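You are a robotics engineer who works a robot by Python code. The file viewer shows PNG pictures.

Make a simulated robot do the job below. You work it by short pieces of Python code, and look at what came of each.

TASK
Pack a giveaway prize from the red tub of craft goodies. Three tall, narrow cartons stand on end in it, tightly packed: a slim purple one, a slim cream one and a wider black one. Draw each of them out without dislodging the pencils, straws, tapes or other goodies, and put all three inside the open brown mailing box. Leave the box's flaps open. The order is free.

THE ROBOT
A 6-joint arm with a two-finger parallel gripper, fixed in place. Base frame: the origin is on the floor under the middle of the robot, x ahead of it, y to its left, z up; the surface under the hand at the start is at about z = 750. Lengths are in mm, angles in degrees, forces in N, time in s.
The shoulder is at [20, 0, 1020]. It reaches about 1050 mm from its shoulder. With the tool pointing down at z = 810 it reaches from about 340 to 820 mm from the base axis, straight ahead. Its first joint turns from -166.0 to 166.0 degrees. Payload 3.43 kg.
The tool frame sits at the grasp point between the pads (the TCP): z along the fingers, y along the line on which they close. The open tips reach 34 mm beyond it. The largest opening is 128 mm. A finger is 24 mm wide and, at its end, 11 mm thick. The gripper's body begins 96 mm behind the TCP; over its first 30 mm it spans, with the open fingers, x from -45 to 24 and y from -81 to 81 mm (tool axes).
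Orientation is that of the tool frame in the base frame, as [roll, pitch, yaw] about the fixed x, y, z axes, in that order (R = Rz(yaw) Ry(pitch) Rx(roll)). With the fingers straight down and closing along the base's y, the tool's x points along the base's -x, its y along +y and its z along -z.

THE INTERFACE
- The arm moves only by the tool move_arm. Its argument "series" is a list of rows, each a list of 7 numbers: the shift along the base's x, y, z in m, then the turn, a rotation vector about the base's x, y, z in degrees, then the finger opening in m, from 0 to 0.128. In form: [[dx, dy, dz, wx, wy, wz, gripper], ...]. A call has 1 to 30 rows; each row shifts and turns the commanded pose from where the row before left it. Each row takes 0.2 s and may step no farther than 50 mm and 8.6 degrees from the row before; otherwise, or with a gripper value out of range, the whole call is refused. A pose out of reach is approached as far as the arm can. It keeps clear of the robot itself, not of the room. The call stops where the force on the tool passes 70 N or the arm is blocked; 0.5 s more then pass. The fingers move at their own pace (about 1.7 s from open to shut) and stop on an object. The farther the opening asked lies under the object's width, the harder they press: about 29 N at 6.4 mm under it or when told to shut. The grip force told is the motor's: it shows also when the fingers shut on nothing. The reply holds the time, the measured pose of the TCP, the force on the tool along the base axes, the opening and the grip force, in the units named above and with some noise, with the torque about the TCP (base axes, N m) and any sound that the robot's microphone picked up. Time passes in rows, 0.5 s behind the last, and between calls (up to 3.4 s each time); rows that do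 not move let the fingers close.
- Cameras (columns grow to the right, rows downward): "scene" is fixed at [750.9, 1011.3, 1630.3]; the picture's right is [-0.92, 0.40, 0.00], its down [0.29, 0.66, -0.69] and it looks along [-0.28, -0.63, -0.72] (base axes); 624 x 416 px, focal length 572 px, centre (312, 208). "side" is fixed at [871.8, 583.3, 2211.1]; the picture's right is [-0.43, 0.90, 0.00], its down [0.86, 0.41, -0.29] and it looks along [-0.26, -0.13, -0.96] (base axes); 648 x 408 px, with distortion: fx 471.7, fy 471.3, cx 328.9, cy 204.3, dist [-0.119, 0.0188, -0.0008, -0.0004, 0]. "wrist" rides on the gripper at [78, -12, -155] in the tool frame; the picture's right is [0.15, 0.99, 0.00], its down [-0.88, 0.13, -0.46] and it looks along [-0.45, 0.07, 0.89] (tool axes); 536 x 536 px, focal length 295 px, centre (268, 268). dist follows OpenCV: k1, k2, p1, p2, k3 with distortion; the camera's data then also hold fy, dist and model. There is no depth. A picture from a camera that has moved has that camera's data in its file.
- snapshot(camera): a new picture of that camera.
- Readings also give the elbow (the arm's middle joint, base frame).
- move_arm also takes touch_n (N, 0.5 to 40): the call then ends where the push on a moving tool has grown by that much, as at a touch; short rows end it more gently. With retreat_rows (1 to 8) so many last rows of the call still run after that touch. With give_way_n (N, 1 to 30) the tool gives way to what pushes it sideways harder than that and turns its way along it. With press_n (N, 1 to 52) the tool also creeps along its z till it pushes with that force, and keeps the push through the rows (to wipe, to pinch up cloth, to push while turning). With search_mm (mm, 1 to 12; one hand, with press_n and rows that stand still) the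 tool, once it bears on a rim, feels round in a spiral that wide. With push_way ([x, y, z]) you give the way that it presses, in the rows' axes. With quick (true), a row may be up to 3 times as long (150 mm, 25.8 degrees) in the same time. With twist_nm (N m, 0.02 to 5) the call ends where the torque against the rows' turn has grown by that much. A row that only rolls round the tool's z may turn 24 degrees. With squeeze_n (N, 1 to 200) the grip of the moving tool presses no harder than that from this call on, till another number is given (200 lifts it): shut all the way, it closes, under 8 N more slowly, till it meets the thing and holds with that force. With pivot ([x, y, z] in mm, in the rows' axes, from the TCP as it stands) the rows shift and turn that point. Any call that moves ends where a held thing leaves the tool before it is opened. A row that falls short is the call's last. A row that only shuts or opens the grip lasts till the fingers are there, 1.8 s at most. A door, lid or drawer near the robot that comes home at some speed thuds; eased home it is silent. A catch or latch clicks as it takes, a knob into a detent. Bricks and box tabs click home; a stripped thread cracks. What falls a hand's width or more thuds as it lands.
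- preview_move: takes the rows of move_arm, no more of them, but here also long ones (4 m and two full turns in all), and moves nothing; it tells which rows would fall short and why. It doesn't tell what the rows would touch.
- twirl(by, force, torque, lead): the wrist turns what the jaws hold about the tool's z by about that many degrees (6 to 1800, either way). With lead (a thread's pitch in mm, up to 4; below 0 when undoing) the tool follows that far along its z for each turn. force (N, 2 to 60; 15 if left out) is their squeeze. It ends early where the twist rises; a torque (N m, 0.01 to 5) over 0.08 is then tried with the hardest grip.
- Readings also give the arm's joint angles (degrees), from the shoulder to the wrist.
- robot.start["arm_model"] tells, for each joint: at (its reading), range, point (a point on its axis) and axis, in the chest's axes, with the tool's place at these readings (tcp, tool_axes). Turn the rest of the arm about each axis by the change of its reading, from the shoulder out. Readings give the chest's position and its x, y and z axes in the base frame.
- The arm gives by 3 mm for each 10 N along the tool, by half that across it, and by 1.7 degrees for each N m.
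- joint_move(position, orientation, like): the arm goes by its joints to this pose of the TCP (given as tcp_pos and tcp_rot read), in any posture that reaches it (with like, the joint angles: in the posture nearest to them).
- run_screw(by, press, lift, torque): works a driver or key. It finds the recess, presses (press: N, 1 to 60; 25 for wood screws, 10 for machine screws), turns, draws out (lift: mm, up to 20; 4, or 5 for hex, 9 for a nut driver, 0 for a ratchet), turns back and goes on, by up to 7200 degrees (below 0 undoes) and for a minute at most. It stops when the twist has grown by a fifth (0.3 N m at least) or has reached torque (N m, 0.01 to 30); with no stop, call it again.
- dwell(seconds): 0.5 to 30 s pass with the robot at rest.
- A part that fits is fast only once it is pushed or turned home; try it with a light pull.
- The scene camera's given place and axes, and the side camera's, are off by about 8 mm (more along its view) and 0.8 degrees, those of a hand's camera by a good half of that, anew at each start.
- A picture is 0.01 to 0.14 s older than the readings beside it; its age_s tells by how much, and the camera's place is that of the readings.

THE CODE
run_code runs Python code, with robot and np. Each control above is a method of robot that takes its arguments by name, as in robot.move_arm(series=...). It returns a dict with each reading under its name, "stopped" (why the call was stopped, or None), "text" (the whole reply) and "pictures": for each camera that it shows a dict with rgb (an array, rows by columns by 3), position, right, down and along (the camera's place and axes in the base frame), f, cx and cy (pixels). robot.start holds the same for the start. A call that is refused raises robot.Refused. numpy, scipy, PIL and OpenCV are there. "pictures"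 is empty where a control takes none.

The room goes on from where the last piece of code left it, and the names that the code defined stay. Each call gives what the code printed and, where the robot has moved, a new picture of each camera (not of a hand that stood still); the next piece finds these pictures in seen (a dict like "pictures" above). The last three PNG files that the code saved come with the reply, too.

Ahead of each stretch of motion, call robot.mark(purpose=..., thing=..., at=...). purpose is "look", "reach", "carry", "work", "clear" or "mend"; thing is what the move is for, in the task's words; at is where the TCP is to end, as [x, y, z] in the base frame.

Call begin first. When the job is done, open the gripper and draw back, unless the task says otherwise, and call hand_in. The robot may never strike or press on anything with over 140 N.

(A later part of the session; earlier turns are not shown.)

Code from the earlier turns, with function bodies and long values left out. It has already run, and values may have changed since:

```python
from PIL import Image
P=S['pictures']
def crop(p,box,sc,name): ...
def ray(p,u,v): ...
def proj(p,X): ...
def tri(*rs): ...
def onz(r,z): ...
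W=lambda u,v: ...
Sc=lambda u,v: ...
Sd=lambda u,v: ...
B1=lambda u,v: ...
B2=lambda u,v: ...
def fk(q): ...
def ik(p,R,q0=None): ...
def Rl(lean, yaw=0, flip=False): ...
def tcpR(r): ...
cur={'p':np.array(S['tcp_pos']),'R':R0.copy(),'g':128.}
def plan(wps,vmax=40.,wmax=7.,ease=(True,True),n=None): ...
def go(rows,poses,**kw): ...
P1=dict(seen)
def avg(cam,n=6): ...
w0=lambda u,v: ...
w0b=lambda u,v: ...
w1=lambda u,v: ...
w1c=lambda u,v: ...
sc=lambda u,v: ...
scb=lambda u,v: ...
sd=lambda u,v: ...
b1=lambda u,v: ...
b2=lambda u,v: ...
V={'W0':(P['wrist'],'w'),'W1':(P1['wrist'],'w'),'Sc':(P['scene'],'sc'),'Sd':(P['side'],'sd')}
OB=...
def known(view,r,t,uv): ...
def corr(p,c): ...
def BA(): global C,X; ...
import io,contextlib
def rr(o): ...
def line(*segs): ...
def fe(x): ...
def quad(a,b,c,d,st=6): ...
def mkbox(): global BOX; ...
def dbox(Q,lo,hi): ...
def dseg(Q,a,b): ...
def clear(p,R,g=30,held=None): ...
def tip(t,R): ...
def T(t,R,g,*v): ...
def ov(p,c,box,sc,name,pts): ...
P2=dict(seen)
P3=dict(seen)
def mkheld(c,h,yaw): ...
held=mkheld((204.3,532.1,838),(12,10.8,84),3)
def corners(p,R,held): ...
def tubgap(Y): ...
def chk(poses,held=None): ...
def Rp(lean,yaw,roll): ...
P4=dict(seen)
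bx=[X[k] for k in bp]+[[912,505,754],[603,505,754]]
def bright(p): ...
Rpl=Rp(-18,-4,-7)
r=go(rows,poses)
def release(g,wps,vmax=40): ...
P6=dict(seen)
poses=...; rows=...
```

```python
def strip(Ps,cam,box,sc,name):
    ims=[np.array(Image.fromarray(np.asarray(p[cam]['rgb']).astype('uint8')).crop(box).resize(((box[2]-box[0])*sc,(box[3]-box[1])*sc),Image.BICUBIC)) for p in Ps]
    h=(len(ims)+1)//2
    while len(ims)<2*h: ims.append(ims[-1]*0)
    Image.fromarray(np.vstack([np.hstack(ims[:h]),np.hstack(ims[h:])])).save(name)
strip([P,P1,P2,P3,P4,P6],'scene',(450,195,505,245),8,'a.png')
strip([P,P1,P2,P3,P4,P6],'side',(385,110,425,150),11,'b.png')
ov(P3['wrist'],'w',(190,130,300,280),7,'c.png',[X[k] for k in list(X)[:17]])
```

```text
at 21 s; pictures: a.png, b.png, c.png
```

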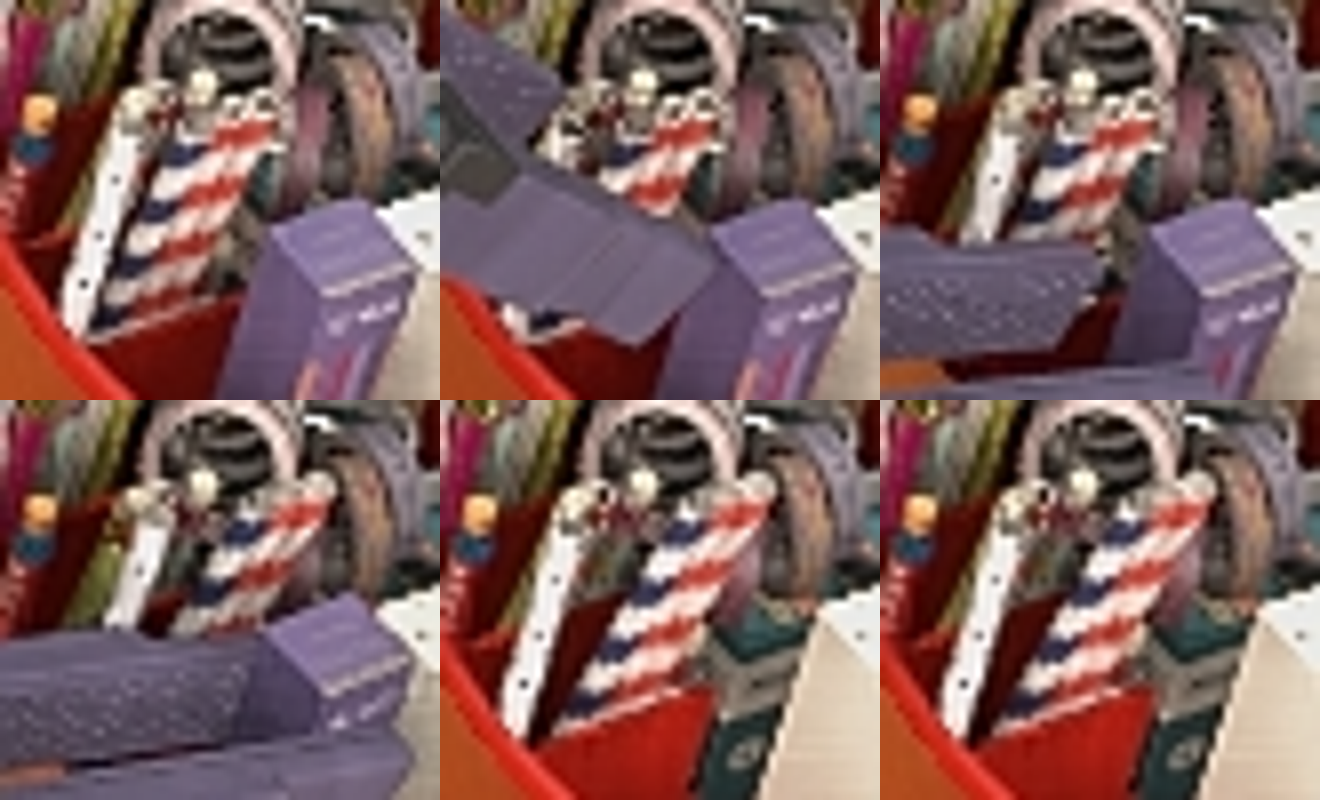

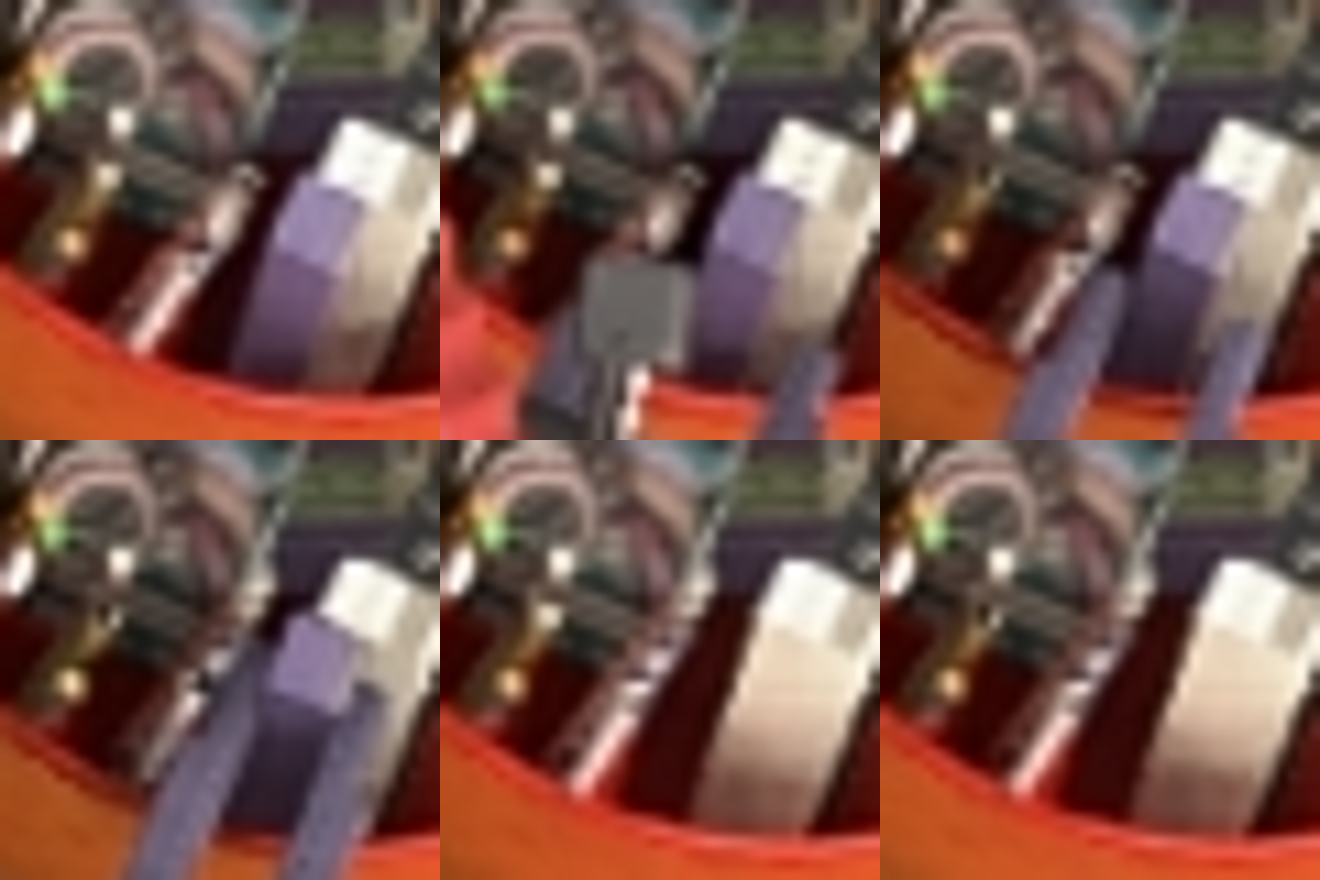

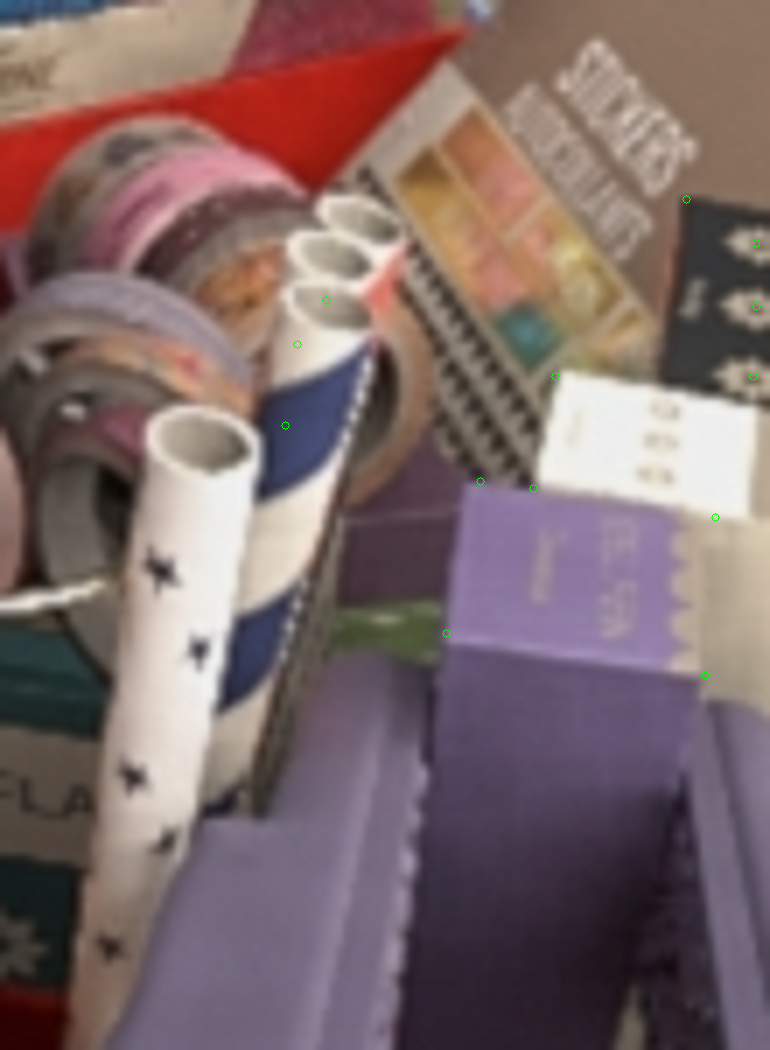

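```python
V['W3']=(P3['wrist'],'w');V['W2']=(P2['wrist'],'w')
w3=lambda u,v:('W3',190+u/7,130+v/7)
for a,b in [((360,220),(398,288)),((330,257),(365,293)),((326,305),(338,305))]:
    print(tri(rr(w3(*a)),rr(('Sc',440+b[0]/8,170+b[1]/8))))
print('s4',tri(rr(('W2',190+165/6,100+540/6)),rr(w0b(602,797))))
rows,poses=plan([T((480,470,1045),Rl(15,2),41),T((270,551,975),Rl(45,5),41),T((226,554,914),Rl(61,5),41,24),T((203,549.5,891),Rl(70,5),41,14)],vmax=44,wmax=7)
chk(poses[-6:]);print(robot.preview_move(series=rows)['text'])
robot.mark(purpose='reach',thing='slim cream carton',at=[209,547,891])
r7=go(rows,poses)
```

```text
(array([202.1, 511.1, 947.8]), [0.3, 0.3])
(array([209.7, 510. , 948.3]), [0.2, 0.2])
(array([217.2, 511. , 948.4]), [0.1, 0.1])
s4 (array([245.3, 505.6, 948.1]), [0.2, 0.2])
[239.7 553.6 935. ] g41 [ 59.2 107. ]  ('wrist', 92) 
[229.3 554.  918.2] g41 [ 59.6 107.8]  ('wrist', 69) 
[219.5 553.6 906.7] g41 [ 60.1 108.8]  ('wrist', 57) 
[210.6 552.  897.5] g41 [ 60.7 109.7]  ('wrist', 51) 
[205.2 550.3 892.6] g41 [ 61.3 110.3]  ('wrist', 50) 
[203.  549.5 891. ] g41 [ 61.5 110.6]  ('wrist', 51) 
every row is in reach
time_s: 25.1
tcp_pos: [234.7, 553.1, 902.4]
tcp_rot: [-179.0, -70.0, -176.0]
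wrist_force: [-0.4, 0.1, -0.1]
moment: [0.0, 0.01, -0.03]
finger_gap: 41.4
finger_force: 0.0
joint angles: [-51.9, 61.7, 0.0, 61.2, 47.3, 110.7, 41.4]
elbow: [246.9, 291.4, 1174.0]
joints allow a turn about the tool's z of: [130.0, -210.0]
chest position: [0.4, 0.7, 1018.4]
chest axes: [[1.0, 0.0, -0.0003], [0.0, 1.0, -0.0001], [0.0003, 0.0001, 1.0]]
stopped None err [-0.1  0.8 -0.2] [-0.3 -0.  -0.1]
at 25 s; pictures: scene, wrist, side
```

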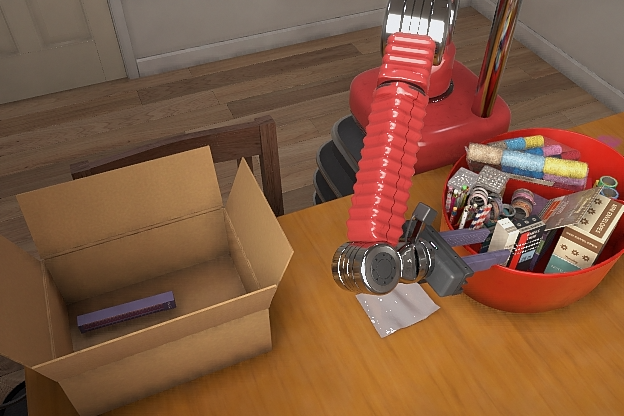

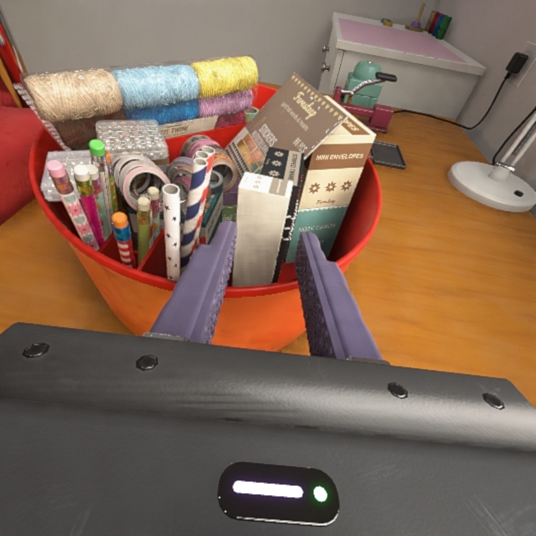

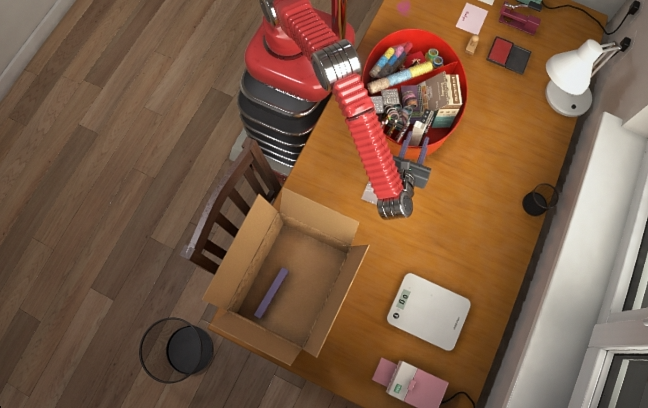

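```python
P7=dict(seen);V['W7']=(P7['wrist'],'w')
ov(P7['wrist'],'w',(160,130,340,320),6,'a.png',[X[k] for k in list(X)[4:13]])
crop(P7['side'],(385,105,440,165),14,'b.png')
```

```text
at 25 s; pictures: a.png, b.png
```

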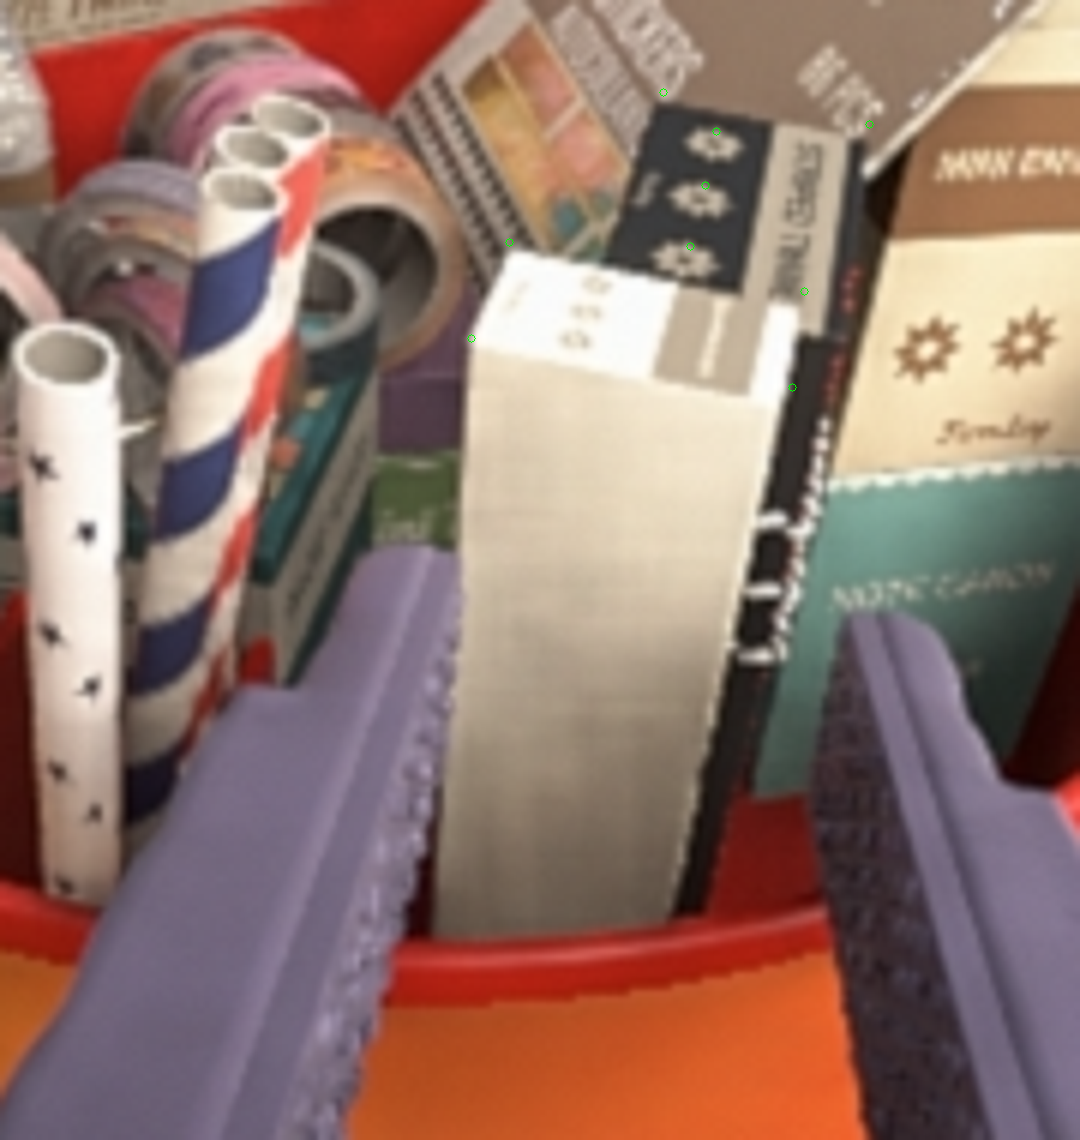

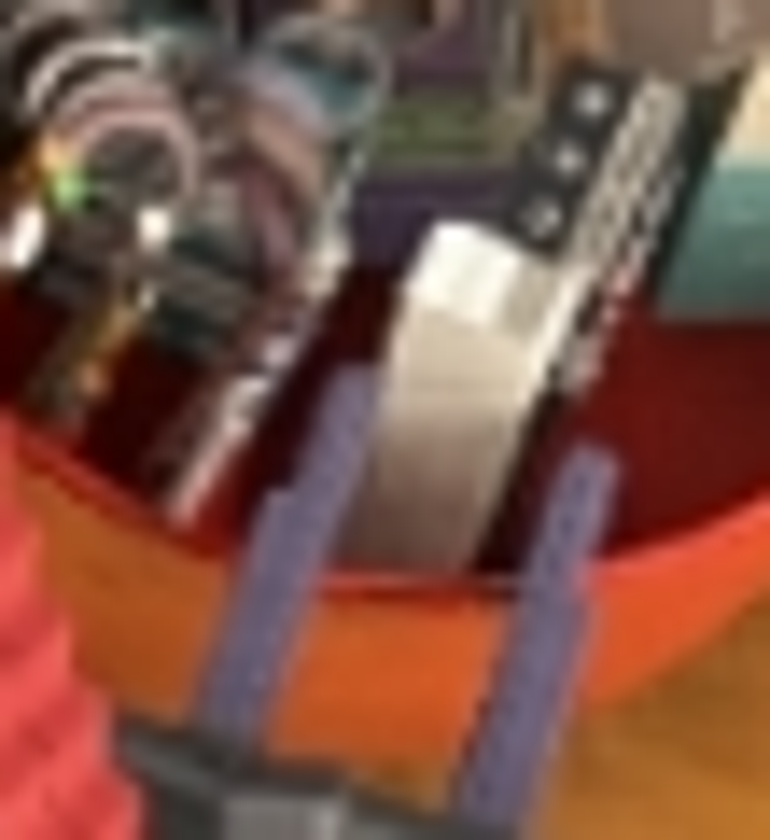

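```python
w2=lambda u,v:('W2',190+u/6,100+v/6)
w7=lambda u,v:('W7',160+u/6,130+v/6)
for k,o in {'c+x-y':[w2(443,518),w3(535,488),w7(470,343)],'c-x-y':[w2(461,430),w3(559,371),w7(509,250)],'c-x+y':[w2(727,474),w7(798,308)],'c+x+y':[w2(727,570),w7(784,406)],
 'b-x-y':[w2(567,278),w7(658,102)],'b-x+y':[w2(760,308),w7(866,140)],'bf1':[w2(616,429),w7(686,260)],'bf2':[w2(621,371),w7(701,199)],'bf3':[w2(624,318),w7(714,144)],
 'p+x-y':[w2(372,635)],'p-x-y':[w2(400,512)],'p+x+y':[w2(567,668)],'s1':[w2(281,383)],'s2':[w2(254,420)],'s3':[w2(248,473)]}.items(): OB[k]+=o
with contextlib.redirect_stdout(io.StringIO()) as f_: BA()
t=f_.getvalue().splitlines();print('\n'.join(t[:17]+t[-1:]))
def onx(r,x): o,d=r; return o+d*(x-o[0])/d[0]
print('cream edges',[onx(rr(w7(*q)),X['c+x-y'][0]) for q in [(470,343),(460,530),(435,930),(784,406),(730,640),(670,915)]])
print('blue straw edge',[onx(rr(w7(*q)),218) for q in [(285,200),(243,430),(200,620),(178,770)]])
p,R=tcpR(r7);print('tips',p+R@[10.5,-20.7,33],p+R@[10.5,20.7,33],(proj(corr(P7['wrist'],C['w']),np.array([p+R@[10.5,-20.7,33],p+R@[10.5,20.7,33]]))-[160,130])*6)
```

```text
{'w': [2.23, 2.22, 5.04, 0.47, -0.36, -0.25], 'sc': [3.09, -1.1, 3.1, 0.68, 0.01, -0.39], 'sd': [-2.32, 0.79, -3.78, -0.08, -0.53, 0.23]} 0.6316335925839334
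p+x-y [215.7 521.9 920.9] [0.4, 0.2, 0.7, 0.7, 0.2]
p-x-y [191.8 521.7 921.1] [0.3, 0.2, 0.7, 0.3, 0.3]
p-x+y [192.6 543.1 922. ] [0.4, 0.4, 0.8]
p+x+y [216.4 543.2 921.5] [0.8, 0.6, 0.9, 0.3]
c+x-y [191.6 526.8 921.2] [0.4, 0.2, 0.2, 0.6, 0.3, 0.7, 0.5]
c-x-y [171.1 526.8 921.2] [0.8, 0.2, 0.5, 0.3, 0.6, 1.4, 0.8]
c-x+y [170.8 560.1 921.2] [0.6, 0.6, 0.8, 0.3, 1.2]
c+x+y [192.4 560.4 921.6] [0.8, 1.0, 0.7, 0.2, 0.6]
b-x-y [117.2 537.  917.1] [0.6, 0.1, 0.7, 0.8, 0.9]
b-x+y [117.2 565.4 918. ] [0.2, 0.4, 0.7, 0.4, 1.6]
bf1 [159.7 546.1 918.3] [0.3, 0.6, 0.1, 0.1, 0.5, 1.2]
bf2 [143.6 546.  918.1] [0.4, 0.6, 0.1, 0.1, 0.5, 1.1]
bf3 [128.1 545.7 918. ] [0.4, 0.6, 0.1, 0.2, 0.5, 1.1]
s1 [214.9 510.3 947.5] [0.1, 0.3, 0.4, 0.1]
s2 [222.7 509.3 947.7] [0.2, 0.6, 0.4, 0.4]
s3 [231.6 510.4 947.4] [0.3, 0.5, 0.2]
[array([0.2, 0.2]), array([ 0.2, -0.5]), array([-0.7,  0.2]), array([0. , 0.1]), array([-0.5,  0.4]), array([1. , 0.6]), array([-0.4,  0.1])]
cream edges [array([191.6, 526.8, 920.8]), array([191.6, 527.1, 896.3]), array([191.6, 527.4, 824.2]), array([191.6, 560.4, 920.6]), array([191.6, 560.1, 888. ]), array([191.6, 560.1, 837.4])]
blue straw edge [array([218. , 515. , 947.5]), array([218. , 510.6, 923.6]), array([218. , 505.3, 899. ]), array([218. , 501.5, 875.8])]
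tips [202.  529.5 901.1] [198.4 570.7 900.9] [[463.8 555.9]
 [837.2 610.3]]
at 25 s; pictures: none, as the robot has not moved
```

```python
rows,poses=plan([T((198,545.0,889),Rl(70.5,5),41,4),T((177.5,543.6,882),Rl(72,5),41)],vmax=8,wmax=3)
rows.append([0,0,0,0,0,0,0.]);poses.append((poses[-1][0],poses[-1][1],0))
chk(poses)
r8=go(rows,poses,squeeze_n=18)
```

```text
[202.6 548.5 890.8] g41 [ 61.8 110.5]  ('wrist', 50) 
[200.9 546.5 890.1] g41 [ 62.6 110.3]  ('wrist', 50) 
[197.6 544.9 888.9] g41 [ 63.5 110. ]  ('wrist', 52) 
[192.8 544.2 887.1] g41 [ 64.4 109.7]  ('wrist', 55) 
[185.9 543.8 884.8] g41 [ 65.6 109.2]  ('wrist', 61) 
[180.2 543.6 882.9] g41 [ 66.5 108.8]  ('wrist', 66) 
[177.5 543.6 882. ] g41 [ 66.9 108.6]  ('wrist', 68) 
[177.5 543.6 882. ] g0 [ 66.9 108.6]  ('wrist', 68) 
time_s: 27.9
tcp_pos: [209.3, 548.1, 893.0]
tcp_rot: [-178.6, -71.9, -176.5]
wrist_force: [0.1, -0.2, 0.5]
moment: [0.03, -0.01, 0.0]
finger_gap: 34.0
finger_force: 16.6
joint angles: [-53.1, 60.4, 0.0, 66.6, 48.3, 108.7, 39.3]
elbow: [237.3, 291.7, 1182.1]
joints allow a turn about the tool's z of: [130.0, -210.0]
chest position: [0.3, 0.7, 1018.4]
chest axes: [[1.0, 0.0, -0.0003], [0.0, 1.0, -0.0001], [0.0003, 0.0001, 1.0]]
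stopped None err [-0.4  1.7  0.5] [-0.4 -0.1 -0.2]
at 28 s; pictures: scene, wrist, side
```

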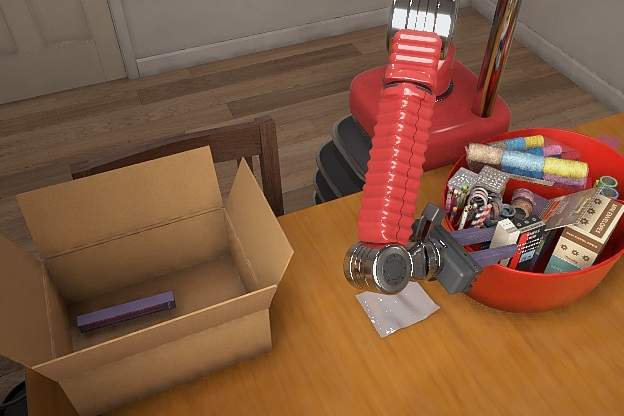

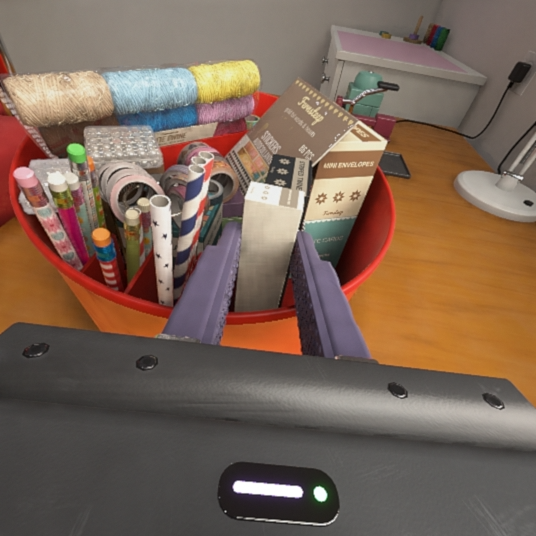

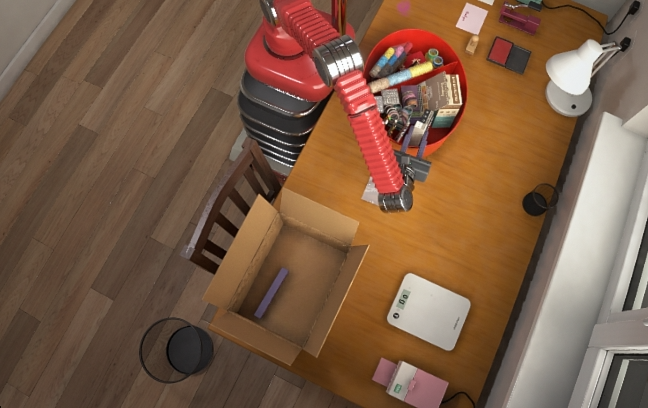

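```python
P8=dict(seen)
strip([P6,P7,P8,P8],'scene',(450,185,555,275),6,'a.png')
held=mkheld((182.3,544,838),(10.6,17,84),5)
Rpl=Rp(-18,3,5);tp=np.array([760,440,761.])
print(clear(tip(tp,Rpl),Rpl,44,held));print(corners(tip(tp,Rpl),Rpl,held))
rows,poses=plan([T((181.5,548,907),Rl(71.5,5),0,12),T((185,549,960),Rl(70,5),0,22),T((188,547,1022),Rl(65,4),0,28),T((208,544,1072),Rl(51,4),0,35),T((450,480,1100),Rl(6,3),0),T((680,442,1045),Rp(-16,3,3),0),T((752,436,945),Rpl,0,32)],vmax=44,wmax=7)
print(len(rows));chk(poses,held)
```

```text
(array([-32.2,  67.2,   0. ,  43.9,  -5.8,  51. ,  32.9]), 0.0, True, {'fing': 29, 'body': 8, 'cam': 15, 'link': 68, 'wrist': 71, 'fore': 38, 'held': 27})
[[888.7 430.3 753.8]
 [720.9 421.5 753.8]
 [886.9 464.1 756.7]
 [719.1 455.3 756.7]
 [888.8 428.4 774.9]
 [721.  419.6 774.9]
 [887.  462.2 777.8]
 [719.2 453.5 777.8]]
27
[178.2 544.5 884.6] g0 [ 66.6 108.8]  ('wrist', 68) low [174.  527.1 756.6] xmax 195 tub 15.0
[179.6 546.3 892.2] g0 [ 66.1 109.3]  ('wrist', 66) low [175.7 528.9 764.1] xmax 197 tub 13.6
[181.3 547.9 905.2] g0 [ 65.7 110. ]  ('wrist', 65) low [178.  530.5 777.1] xmax 199 tub 12.6
[182.8 548.5 922.5] g0 [ 65.5 110.8]  ('wrist', 67) low [180.4 531.2 794.4] xmax 202 tub 12.6
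[184.2 548.9 944.7] g0 [ 65.3 111.8]  ('wrist', 74) low [183.2 531.7 816.6] xmax 204 tub 13.2
[185.4 548.9 968.5] g0 [ 65.1 112.6]  ('wrist', 86) low [183.5 565.8 840.3] xmax 207 tub 13.8
[186.3 548.2 994.6] g0 [ 65.3 112.8]  ('wrist', 107) low [188.5 565.4 866.5] xmax 212 tub 13.7
[ 187.9  547.  1021.2] g0 [ 65.1 112.8]  ('wrist', 137) low [198.7 530.7 893.4] xmax 220
[ 194.4  545.8 1049.8] g0 [ 63.4 112.4]  ('wrist', 183) low [217.8 530.4 923.6] xmax 238
[ 206.8  544.2 1071.1] g0 [ 61.1 111.3]  ('body', 217) low [247.  530.  949.1] xmax 267
[ 225.4  540.  1078.9] g0 [ 59.6 109.9]  ('body', 231) low [277.8 560.6 962.6] xmax 299
[ 254.4  532.1 1085.4] g0 [ 57.7 108.6]  ('held', 213) low [321.2 553.3 976.8] xmax 341
[ 291.1  521.6 1090.8] g0 [ 55.9 107.2]  ('held', 164) low [371.3 543.3 991.8] xmax 389
[ 333.   509.7 1095.1] g0 [ 54.2 105.3]  ('held', 116) low [ 424.9  531.7 1007. ] xmax 441
[ 377.1  497.6 1098.1] g0 [ 52.6 102.9]  ('held', 76) low [ 478.9  520.  1021.7] xmax 493
[ 420.8  486.5 1099.8] g0 [ 51.2 100.1]  ('held', 47) low [ 530.2  509.2 1034.8] xmax 542
[ 462.   477.6 1099.7] g0 [49.9 97. ]  ('held', 58) low [ 578.7  466.7 1045.3] xmax 587
[ 507.5  468.9 1095.1] g0 [48.8 93. ]  ('held', 78) low [ 628.8  458.4 1051.6] xmax 635
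[ 556.6  460.3 1086.3] g0 [47.5 88.2]  ('held', 86) low [ 681.3  450.1 1053.7] xmax 686
[ 604.6  452.4 1074.4] g0 [45.8 83.5]  ('held', 81) low [ 731.4  442.5 1051.7] xmax 734
[ 646.9  446.1 1060.5] g0 [43.4 79.7]  ('held', 84) low [ 774.9  436.3 1045.3] xmax 776
[ 679.   442.1 1045.6] g0 [40.1 77.7]  ('held', 98) low [ 807.4  432.3 1034.4] xmax 808
[ 702.9  439.7 1027.5] g0 [36.8 76.5]  ('fing', 93) low [ 831.5  430.  1017.9] xmax 832
[ 723.9  437.7 1003.7] g0 [34.7 74.7]  ('fing', 86) low [852.5 428.1 995.4] xmax 853
[740.7 436.4 975.7] g0 [33.9 72.1]  ('fing', 76) low [869.3 426.7 968.3] xmax 870
[749.2 436.  954.4] g0 [34.3 70. ]  ('held', 62) low [877.9 426.3 947.2] xmax 878
[752. 436. 945.] g0 [34.6 69. ]  ('held', 56) low [880.7 426.3 937.8] xmax 881
at 28 s; pictures: a.png
```

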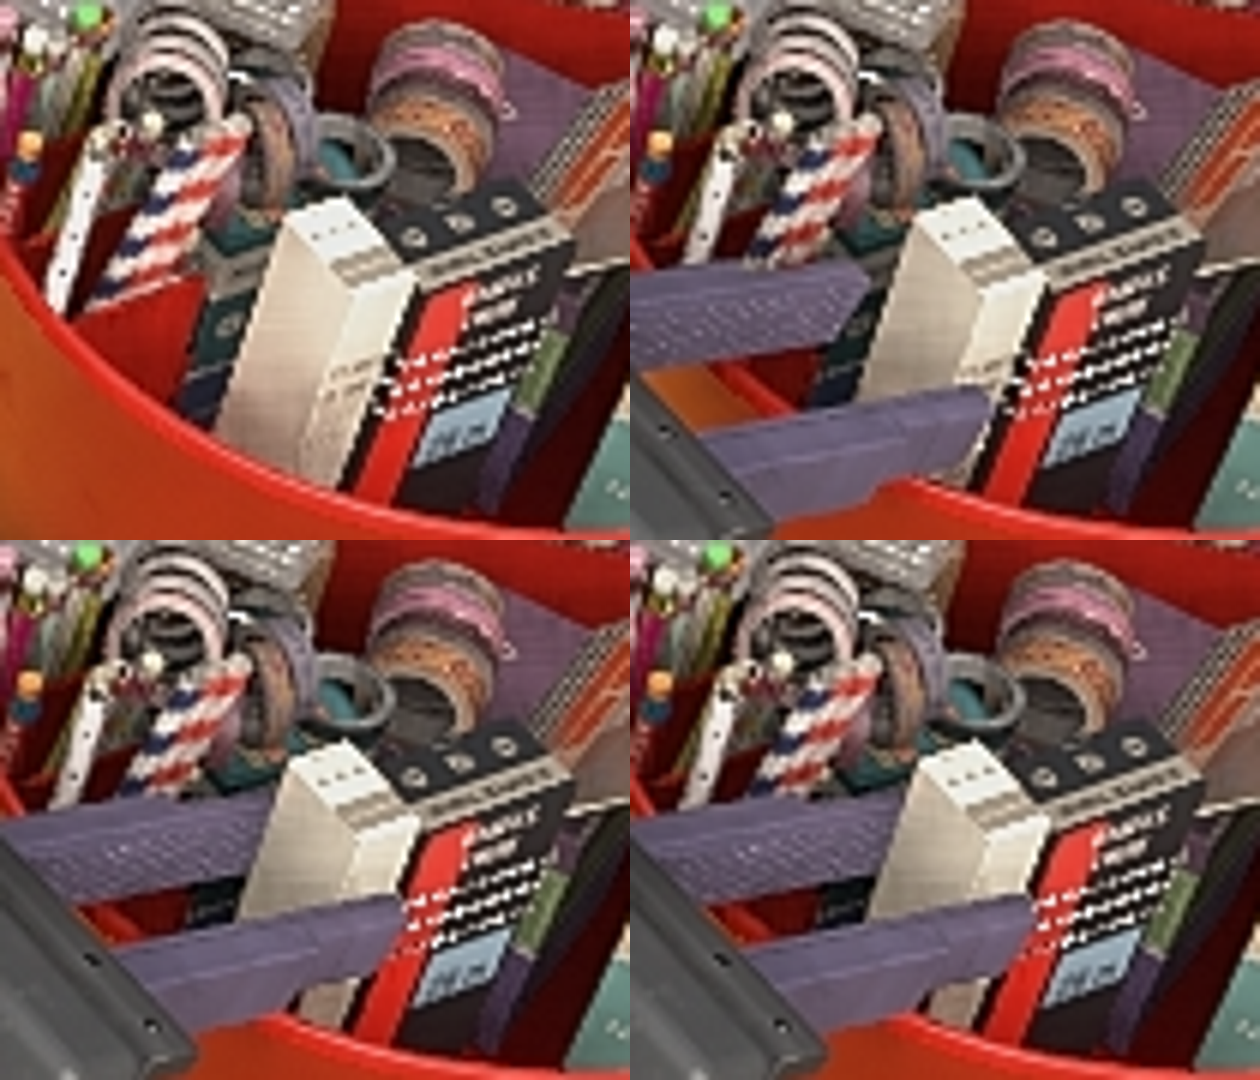

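```python
rows,poses=plan([T((181.5,548,907),Rl(71.5,5),0,13),T((185,549,960),Rl(70,5),0,24),T((188,547,1022),Rl(65,4),0,30),T((208,544,1072),Rl(51,4),0,38),T((450,480,1100),Rl(6,3),0),T((680,440,1045),Rp(-16,3,3),0),T((752,433,945),Rpl,0,42),T((763,436,782),Rpl,0,36)],vmax=46,wmax=7.5)
print(len(rows));chk(poses[-9:],held)
pv=robot.preview_move(series=rows)['text'] if len(rows)<=30 else 'too long';print(pv)
if pv.startswith('every'):
    robot.mark(purpose='carry',thing='slim cream carton',at=[753,433,794])
    r9=go(rows,poses)
```

```text
30
[ 706.1  437.1 1024.3] g0 [37.3 75.9]  ('fing', 94) low [ 834.7  427.5 1014.8] xmax 835
[733.6 434.4 989.7] g0 [34.9 73. ]  ('fing', 83) low [862.3 424.7 981.7] xmax 863
[750.5 433.1 952.7] g0 [35.1 69.4]  ('held', 60) low [879.2 423.3 945.4] xmax 879
[755.2 433.  919.1] g0 [37.9 65.5]  ('held', 42) low [883.9 423.3 911.9] xmax 884
[758.5 433.2 885.4] g0 [40.1 62. ]  ('held', 29) low [887.2 423.4 878.2] xmax 887
[761.  433.6 851.3] g0 [41.7 58.7]  ('held', 26) low [889.7 423.9 844.1] xmax 890
[762.5 434.5 816.9] g0 [42.8 55.6]  ('held', 25) low [891.2 424.8 809.6] xmax 891
[763.  435.5 792.5] g0 [43.3 53.6]  ('body', 24) low [891.6 425.7 785.3] xmax 892
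[763. 436. 782.] g0 [43.4 52.8]  ('body', 19) low [891.7 426.3 774.8] xmax 892
every row is in reach
time_s: 34.4
tcp_pos: [751.3, 433.9, 814.0]
tcp_rot: [174.5, 17.7, -179.1]
wrist_force: [0.7, -0.2, -0.5]
moment: [-0.02, 0.06, 0.01]
finger_gap: 33.0
finger_force: 14.7
joint angles: [-31.9, 65.8, 0.0, 43.1, -5.3, 53.1, 32.7]
elbow: [341.5, 199.1, 1147.0]
joints allow a turn about the tool's z of: [140.0, -200.0]
chest position: [0.5, 0.7, 1018.4]
chest axes: [[1.0, 0.0, -0.0005], [0.0, 1.0, -0.0001], [0.0005, 0.0001, 1.0]]
stopped None err [-1.4  1.3 -0.2] [ 0.2  0.2 -0.4]
at 34 s; pictures: scene, wrist, side
```

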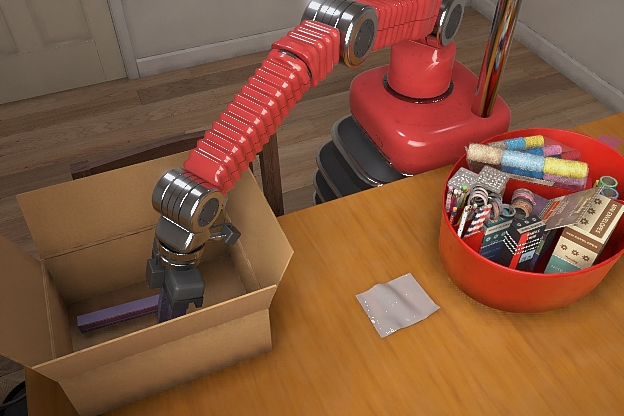

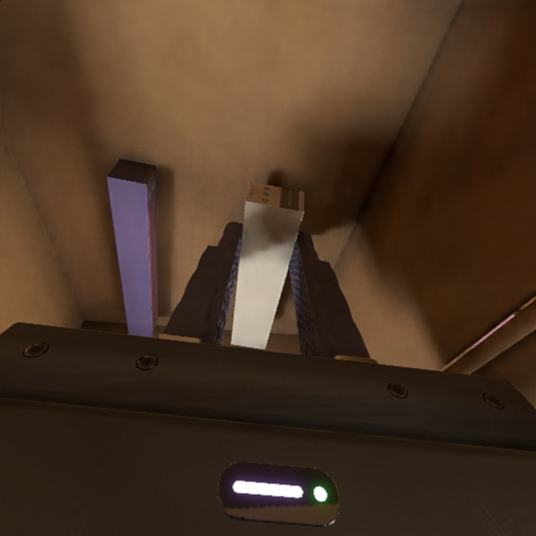

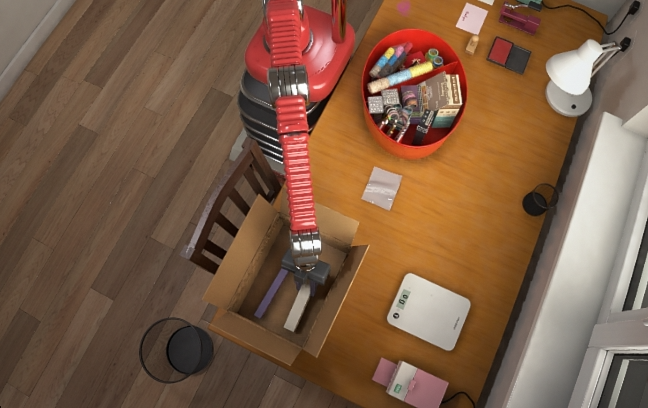

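```python
rows,poses=plan([T((763,436,757),Rpl,0)],vmax=3.6,ease=(False,False))
r=go(rows,poses,touch_n=2.5)
p,R=tcpR(r);K=corners(p,R,held);print(K)
if r['stopped'] and K[:,2].min()<758:
    rows,poses=release(42,[T((761,433,805),Rpl,42,22),T((735,430,930),Rp(-14,3,4),42),T((660,440,1030),Rp(-6,2,2),42)])
    m=min(min(clear(p,R,g)[3].values()) for p,R,g in poses);print(m)
    if m>7:
        robot.mark(purpose='clear',thing='slim cream carton',at=poses[-1][0].round().tolist())
        r10=go(rows,poses)
```

```text
time_s: 36.4
tcp_pos: [751.8, 432.9, 796.0]
tcp_rot: [174.5, 18.1, -179.1]
wrist_force: [1.8, -0.5, 0.4]
moment: [-0.01, 0.06, 0.0]
finger_gap: 33.1
finger_force: 16.1
joint angles: [-32.0, 66.9, 0.0, 44.0, -5.9, 50.9, 33.3]
elbow: [345.5, 202.7, 1141.7]
joints allow a turn about the tool's z of: [140.0, -200.0]
chest position: [0.5, 0.7, 1018.4]
chest axes: [[1.0, 0.0, -0.0005], [0.0, 1.0, -0.0001], [0.0005, 0.0001, 1.0]]
stopped in row 7: the force on the tool changed by as much as was asked; the commanded pose now lies on the row's line, as far along as the tool got
stopped stopped in row 7: the force on the tool changed by as much as was asked; the commanded pose now lies on the row's line, as far along as the tool got err [-0.9  0.3  6.8] [ 0.2 -0.2 -0.4]
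[[890.9 425.7 756.9]
 [723.1 418.1 756.4]
 [889.4 459.5 760. ]
 [721.5 451.9 759.5]
 [890.9 423.8 778. ]
 [723.1 416.2 777.5]
 [889.4 457.6 781.1]
 [721.5 450.  780.6]]
12
time_s: 39.6
tcp_pos: [657.8, 439.6, 1063.8]
tcp_rot: [178.2, 5.9, -178.0]
wrist_force: [0.1, -0.4, 0.0]
moment: [-0.02, -0.01, -0.02]
finger_gap: 42.1
finger_force: 0.1
joint angles: [-35.1, 62.0, 0.0, 12.9, -1.6, 99.2, 32.7]
elbow: [321.6, 213.5, 1172.4]
joints allow a turn about the tool's z of: [140.0, -200.0]
chest position: [0.5, 0.7, 1018.4]
chest axes: [[1.0, 0.0, -0.0005], [0.0, 1.0, -0.0001], [0.0005, 0.0001, 1.0]]
stopped None err [1.3 0.9 0. ] [-0.2  0.1  0.2]
at 40 s; pictures: scene, wrist, side
```

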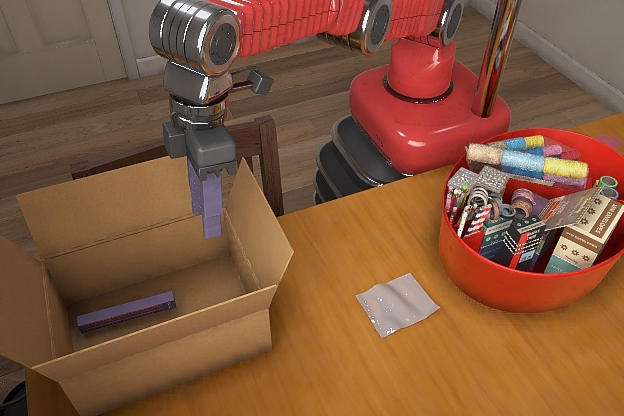

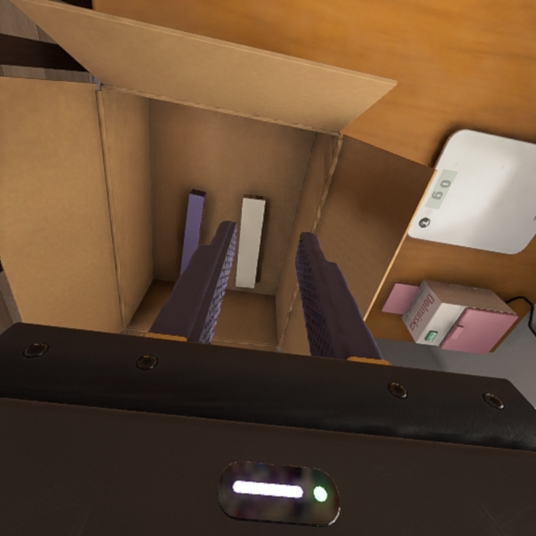

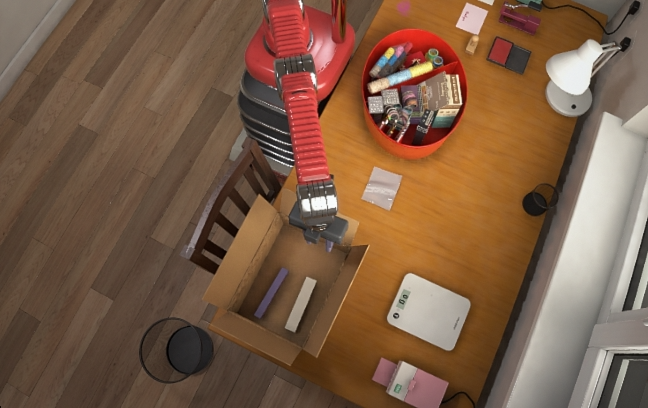

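```python
P10=dict(seen)
ov(P10['scene'],'sc',(440,170,590,290),8,'a.png',[X[k] for k in list(X)[8:13]])
ov(P10['side'],'sd',(385,85,465,155),12,'b.png',[X[k] for k in list(X)[8:13]])
ov(bright(P10['wrist']),'w',(110,90,400,360),4,'c.png',bx)
```

```text
at 40 s; pictures: a.png, b.png, c.png
```

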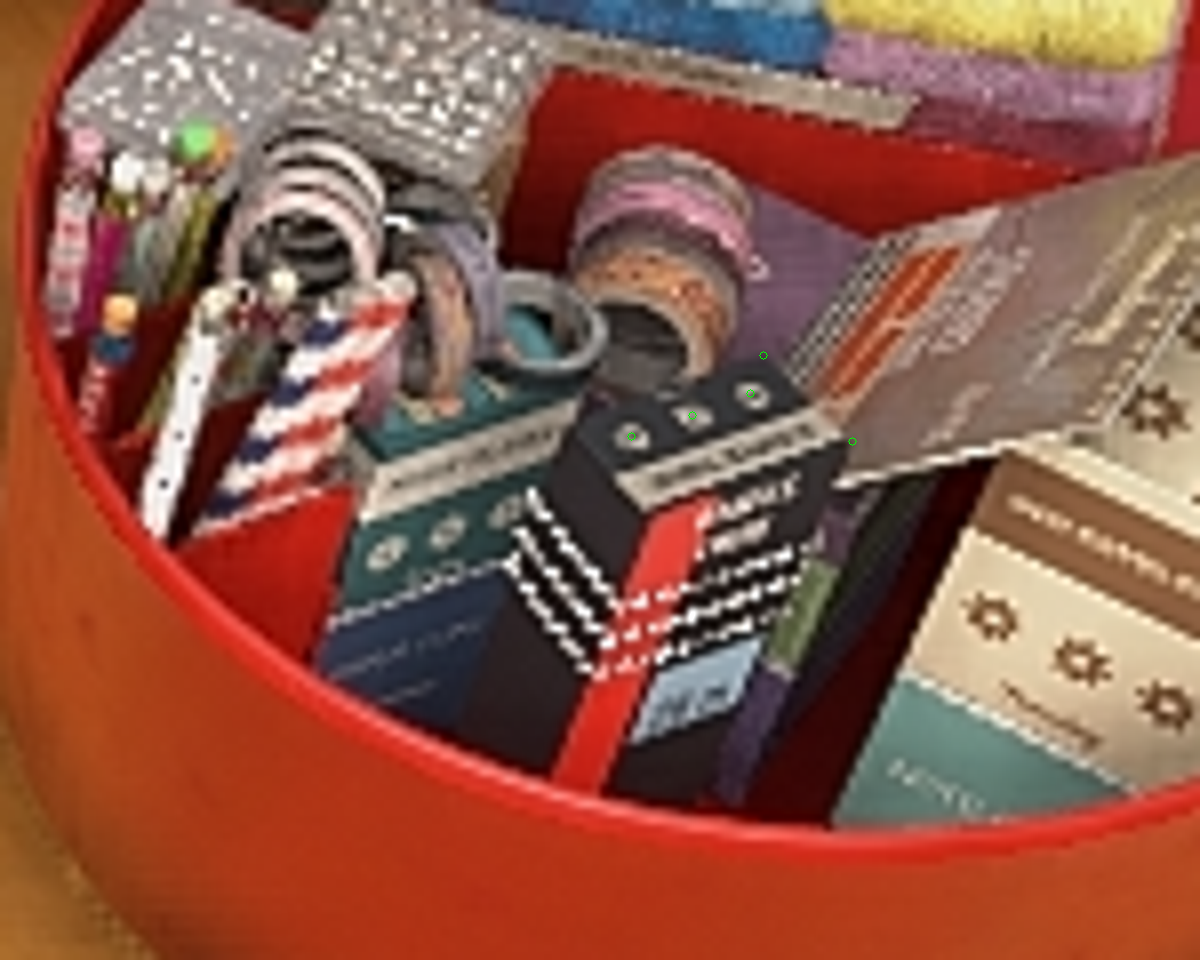

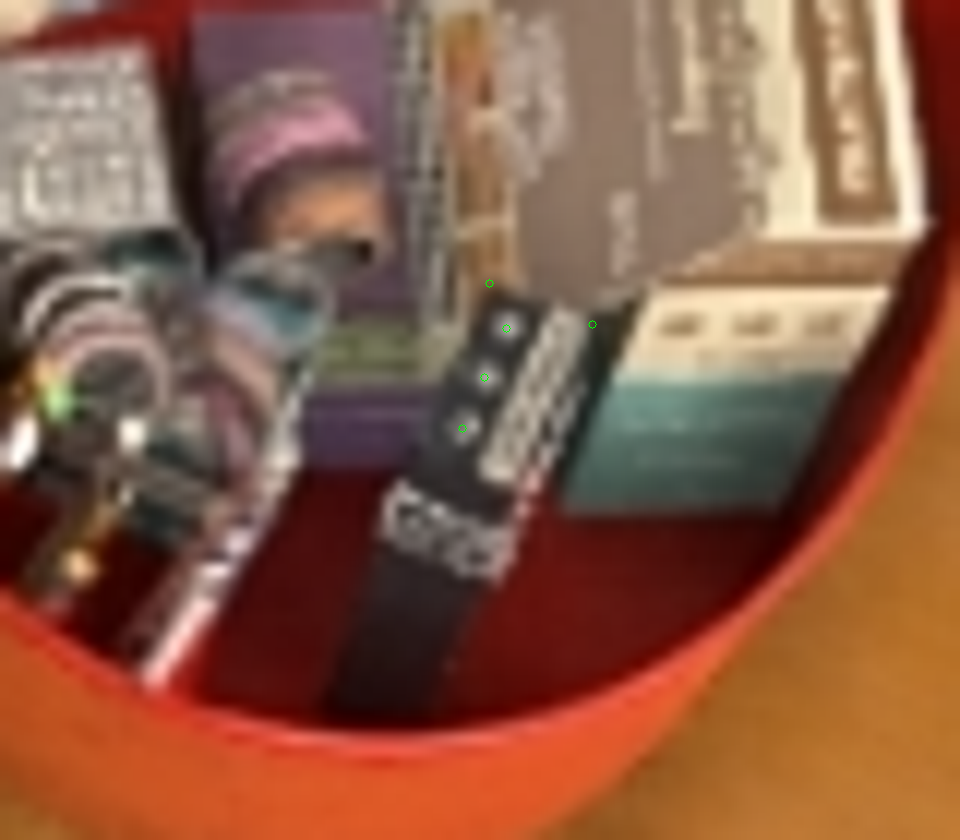

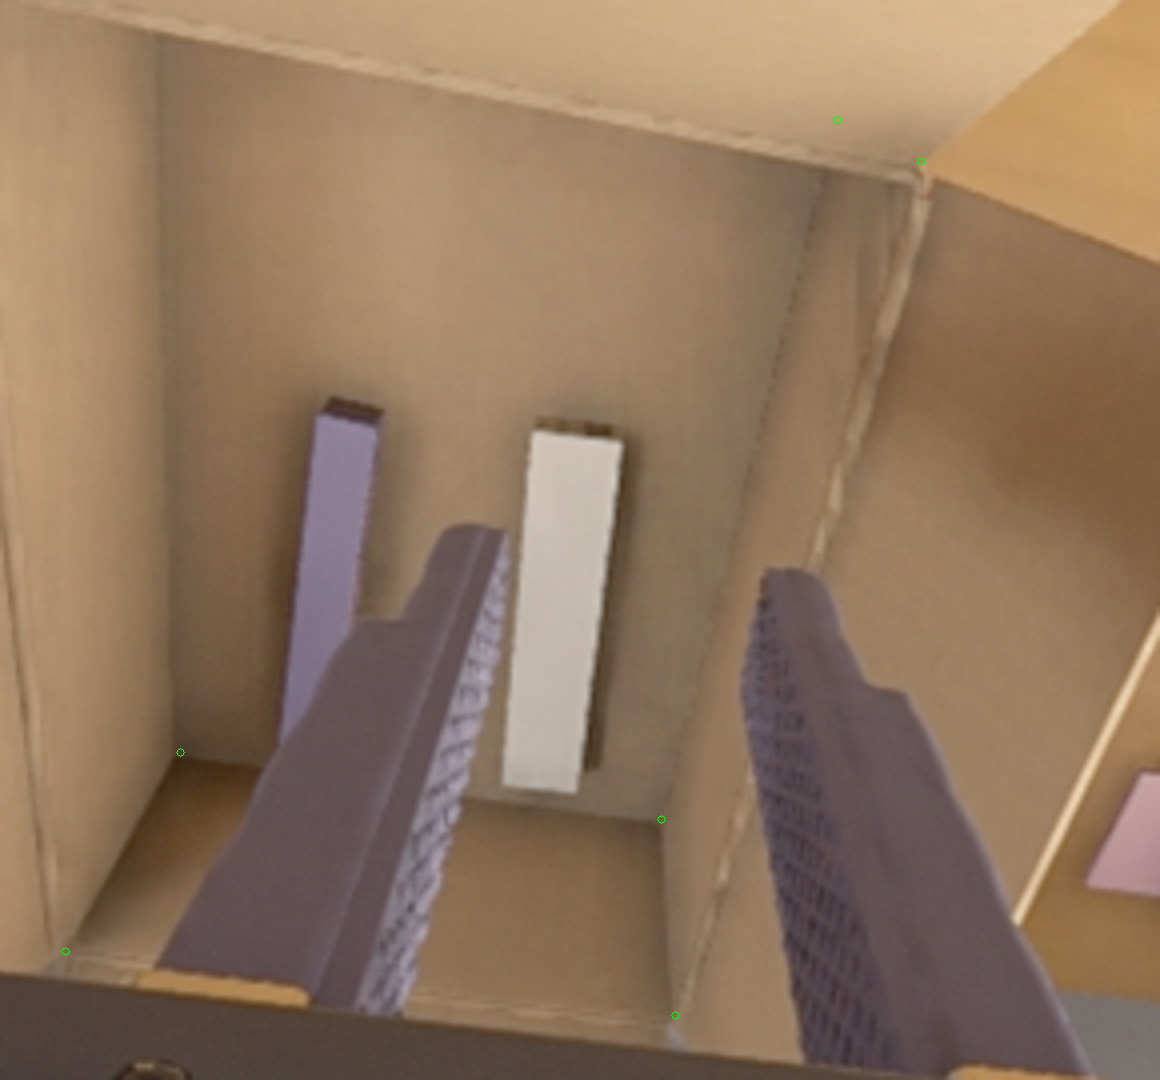

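```python
V['W10']=(P10['wrist'],'w');w10=lambda u,v:('W10',110+u/4,90+v/4)
print('purple',[onz(rr(w10(*q)),779) for q in [(316,413),(377,425)]],'cream',[onz(rr(w10(*q)),776) for q in [(532,430),(623,439),(503,787),(578,793)]])
rows,poses=plan([T((480,490,1045),Rl(13,2),41),T((265,556,975),Rl(45,2),40),T((211,557,908),Rl(62,2),40,26),T((182,552,886),Rl(70,1.5),40,15),T((146,550.8,873),Rl(72,1.5),40,10)],vmax=44,wmax=7)
rows.append([0,0,0,0,0,0,0.]);poses.append((poses[-1][0],poses[-1][1],0))
chk(poses);pv=robot.preview_move(series=rows)['text'];print(len(rows),pv)
if pv.startswith('every') and min(min(clear(p,R,g)[3].values()) for p,R,g in poses)>20:
    robot.mark(purpose='reach',thing='wider black carton',at=poses[-1][0].round().tolist())
    r11=go(rows,poses,squeeze_n=22)
```

```text
purple [array([729.9, 337.7, 779. ]), array([730.5, 360.1, 779. ])] cream [array([723.1, 416.9, 776. ]), array([720.4, 451.1, 776. ]), array([889.9, 426.9, 776. ]), array([887.2, 460.8, 776. ])]
[ 645.   444.  1033.2] g42 [23.5 95.2]  ('fing', 85) 
[ 613.   452.7 1038.3] g42 [28.2 96.3]  ('fing', 65) 
[ 570.6  464.3 1042.3] g41 [32.7 98.3]  ('fing', 50) 
[ 528.7  476.  1044.1] g41 [ 36.2 100.4]  ('fing', 51) 
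[ 487.3  487.9 1044.9] g41 [ 39.2 102.5]  ('fing', 72) 
[ 444.5  501.2 1042.6] g41 [ 42.3 104. ]  ('fing', 106) 
[ 398.8  516.8 1033.1] g41 [ 46.3 104.5]  ('fing', 144) 
[ 353.7  532.5 1018.6] g40 [ 50.4 104.3]  ('body', 138) 
[ 312.7  545.8 1001.6] g40 [ 54.2 103.7]  ('body', 138) 
[279.4 554.3 984.3] g40 [ 57.6 103.3]  ('body', 138) 
[256.7 556.2 968.1] g40 [ 60.4 103.3]  ('body', 130) 
[239.9 556.6 948.2] g40 [ 62.4 103.5]  ('wrist', 112) 
[226.1 556.9 927.5] g40 [ 63.7 103.9]  ('wrist', 83) 
[213.8 557.  910.8] g40 [ 64.7 104.4]  ('wrist', 65) 
[201.9 556.1 900. ] g40 [ 65.9 105. ]  ('wrist', 58) 
[191.1 553.6 891.6] g40 [ 67.3 105.5]  ('wrist', 56) 
[181.3 552.  885.7] g40 [ 68.9 105.3]  ('wrist', 61) 
[171.9 551.5 881. ] g40 [ 70.3 104.7]  ('wrist', 69) 
[162.9 551.1 876.9] g40 [ 71.6 104.1]  ('wrist', 77) 
[154.2 550.9 874.1] g40 [ 72.9 103.4]  ('wrist', 86) 
[148.4 550.8 873.1] g40 [ 73.7 102.9]  ('wrist', 91) 
[146.  550.8 873. ] g40 [ 74.1 102.7]  ('wrist', 93) 
[146.  550.8 873. ] g0 [ 74.1 102.7]  ('wrist', 93) 
23 every row is in reach
time_s: 45.1
tcp_pos: [179.3, 551.7, 884.0]
tcp_rot: [178.8, -72.2, -177.2]
wrist_force: [-0.3, 0.4, 4.1]
moment: [0.01, -0.04, 0.0]
finger_gap: 28.9
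finger_force: 19.5
joint angles: [-54.6, 57.8, 0.0, 73.7, 51.4, 103.2, 37.5]
elbow: [229.4, 291.2, 1196.6]
joints allow a turn about the tool's z of: [130.0, -210.0]
chest position: [0.3, 0.6, 1018.4]
chest axes: [[1.0, 0.0, -0.0003], [0.0, 1.0, 0.0], [0.0003, 0.0, 1.0]]
stopped None err [1.  0.1 0.5] [0.4 0.2 0.2]
at 45 s; pictures: scene, wrist, side
```

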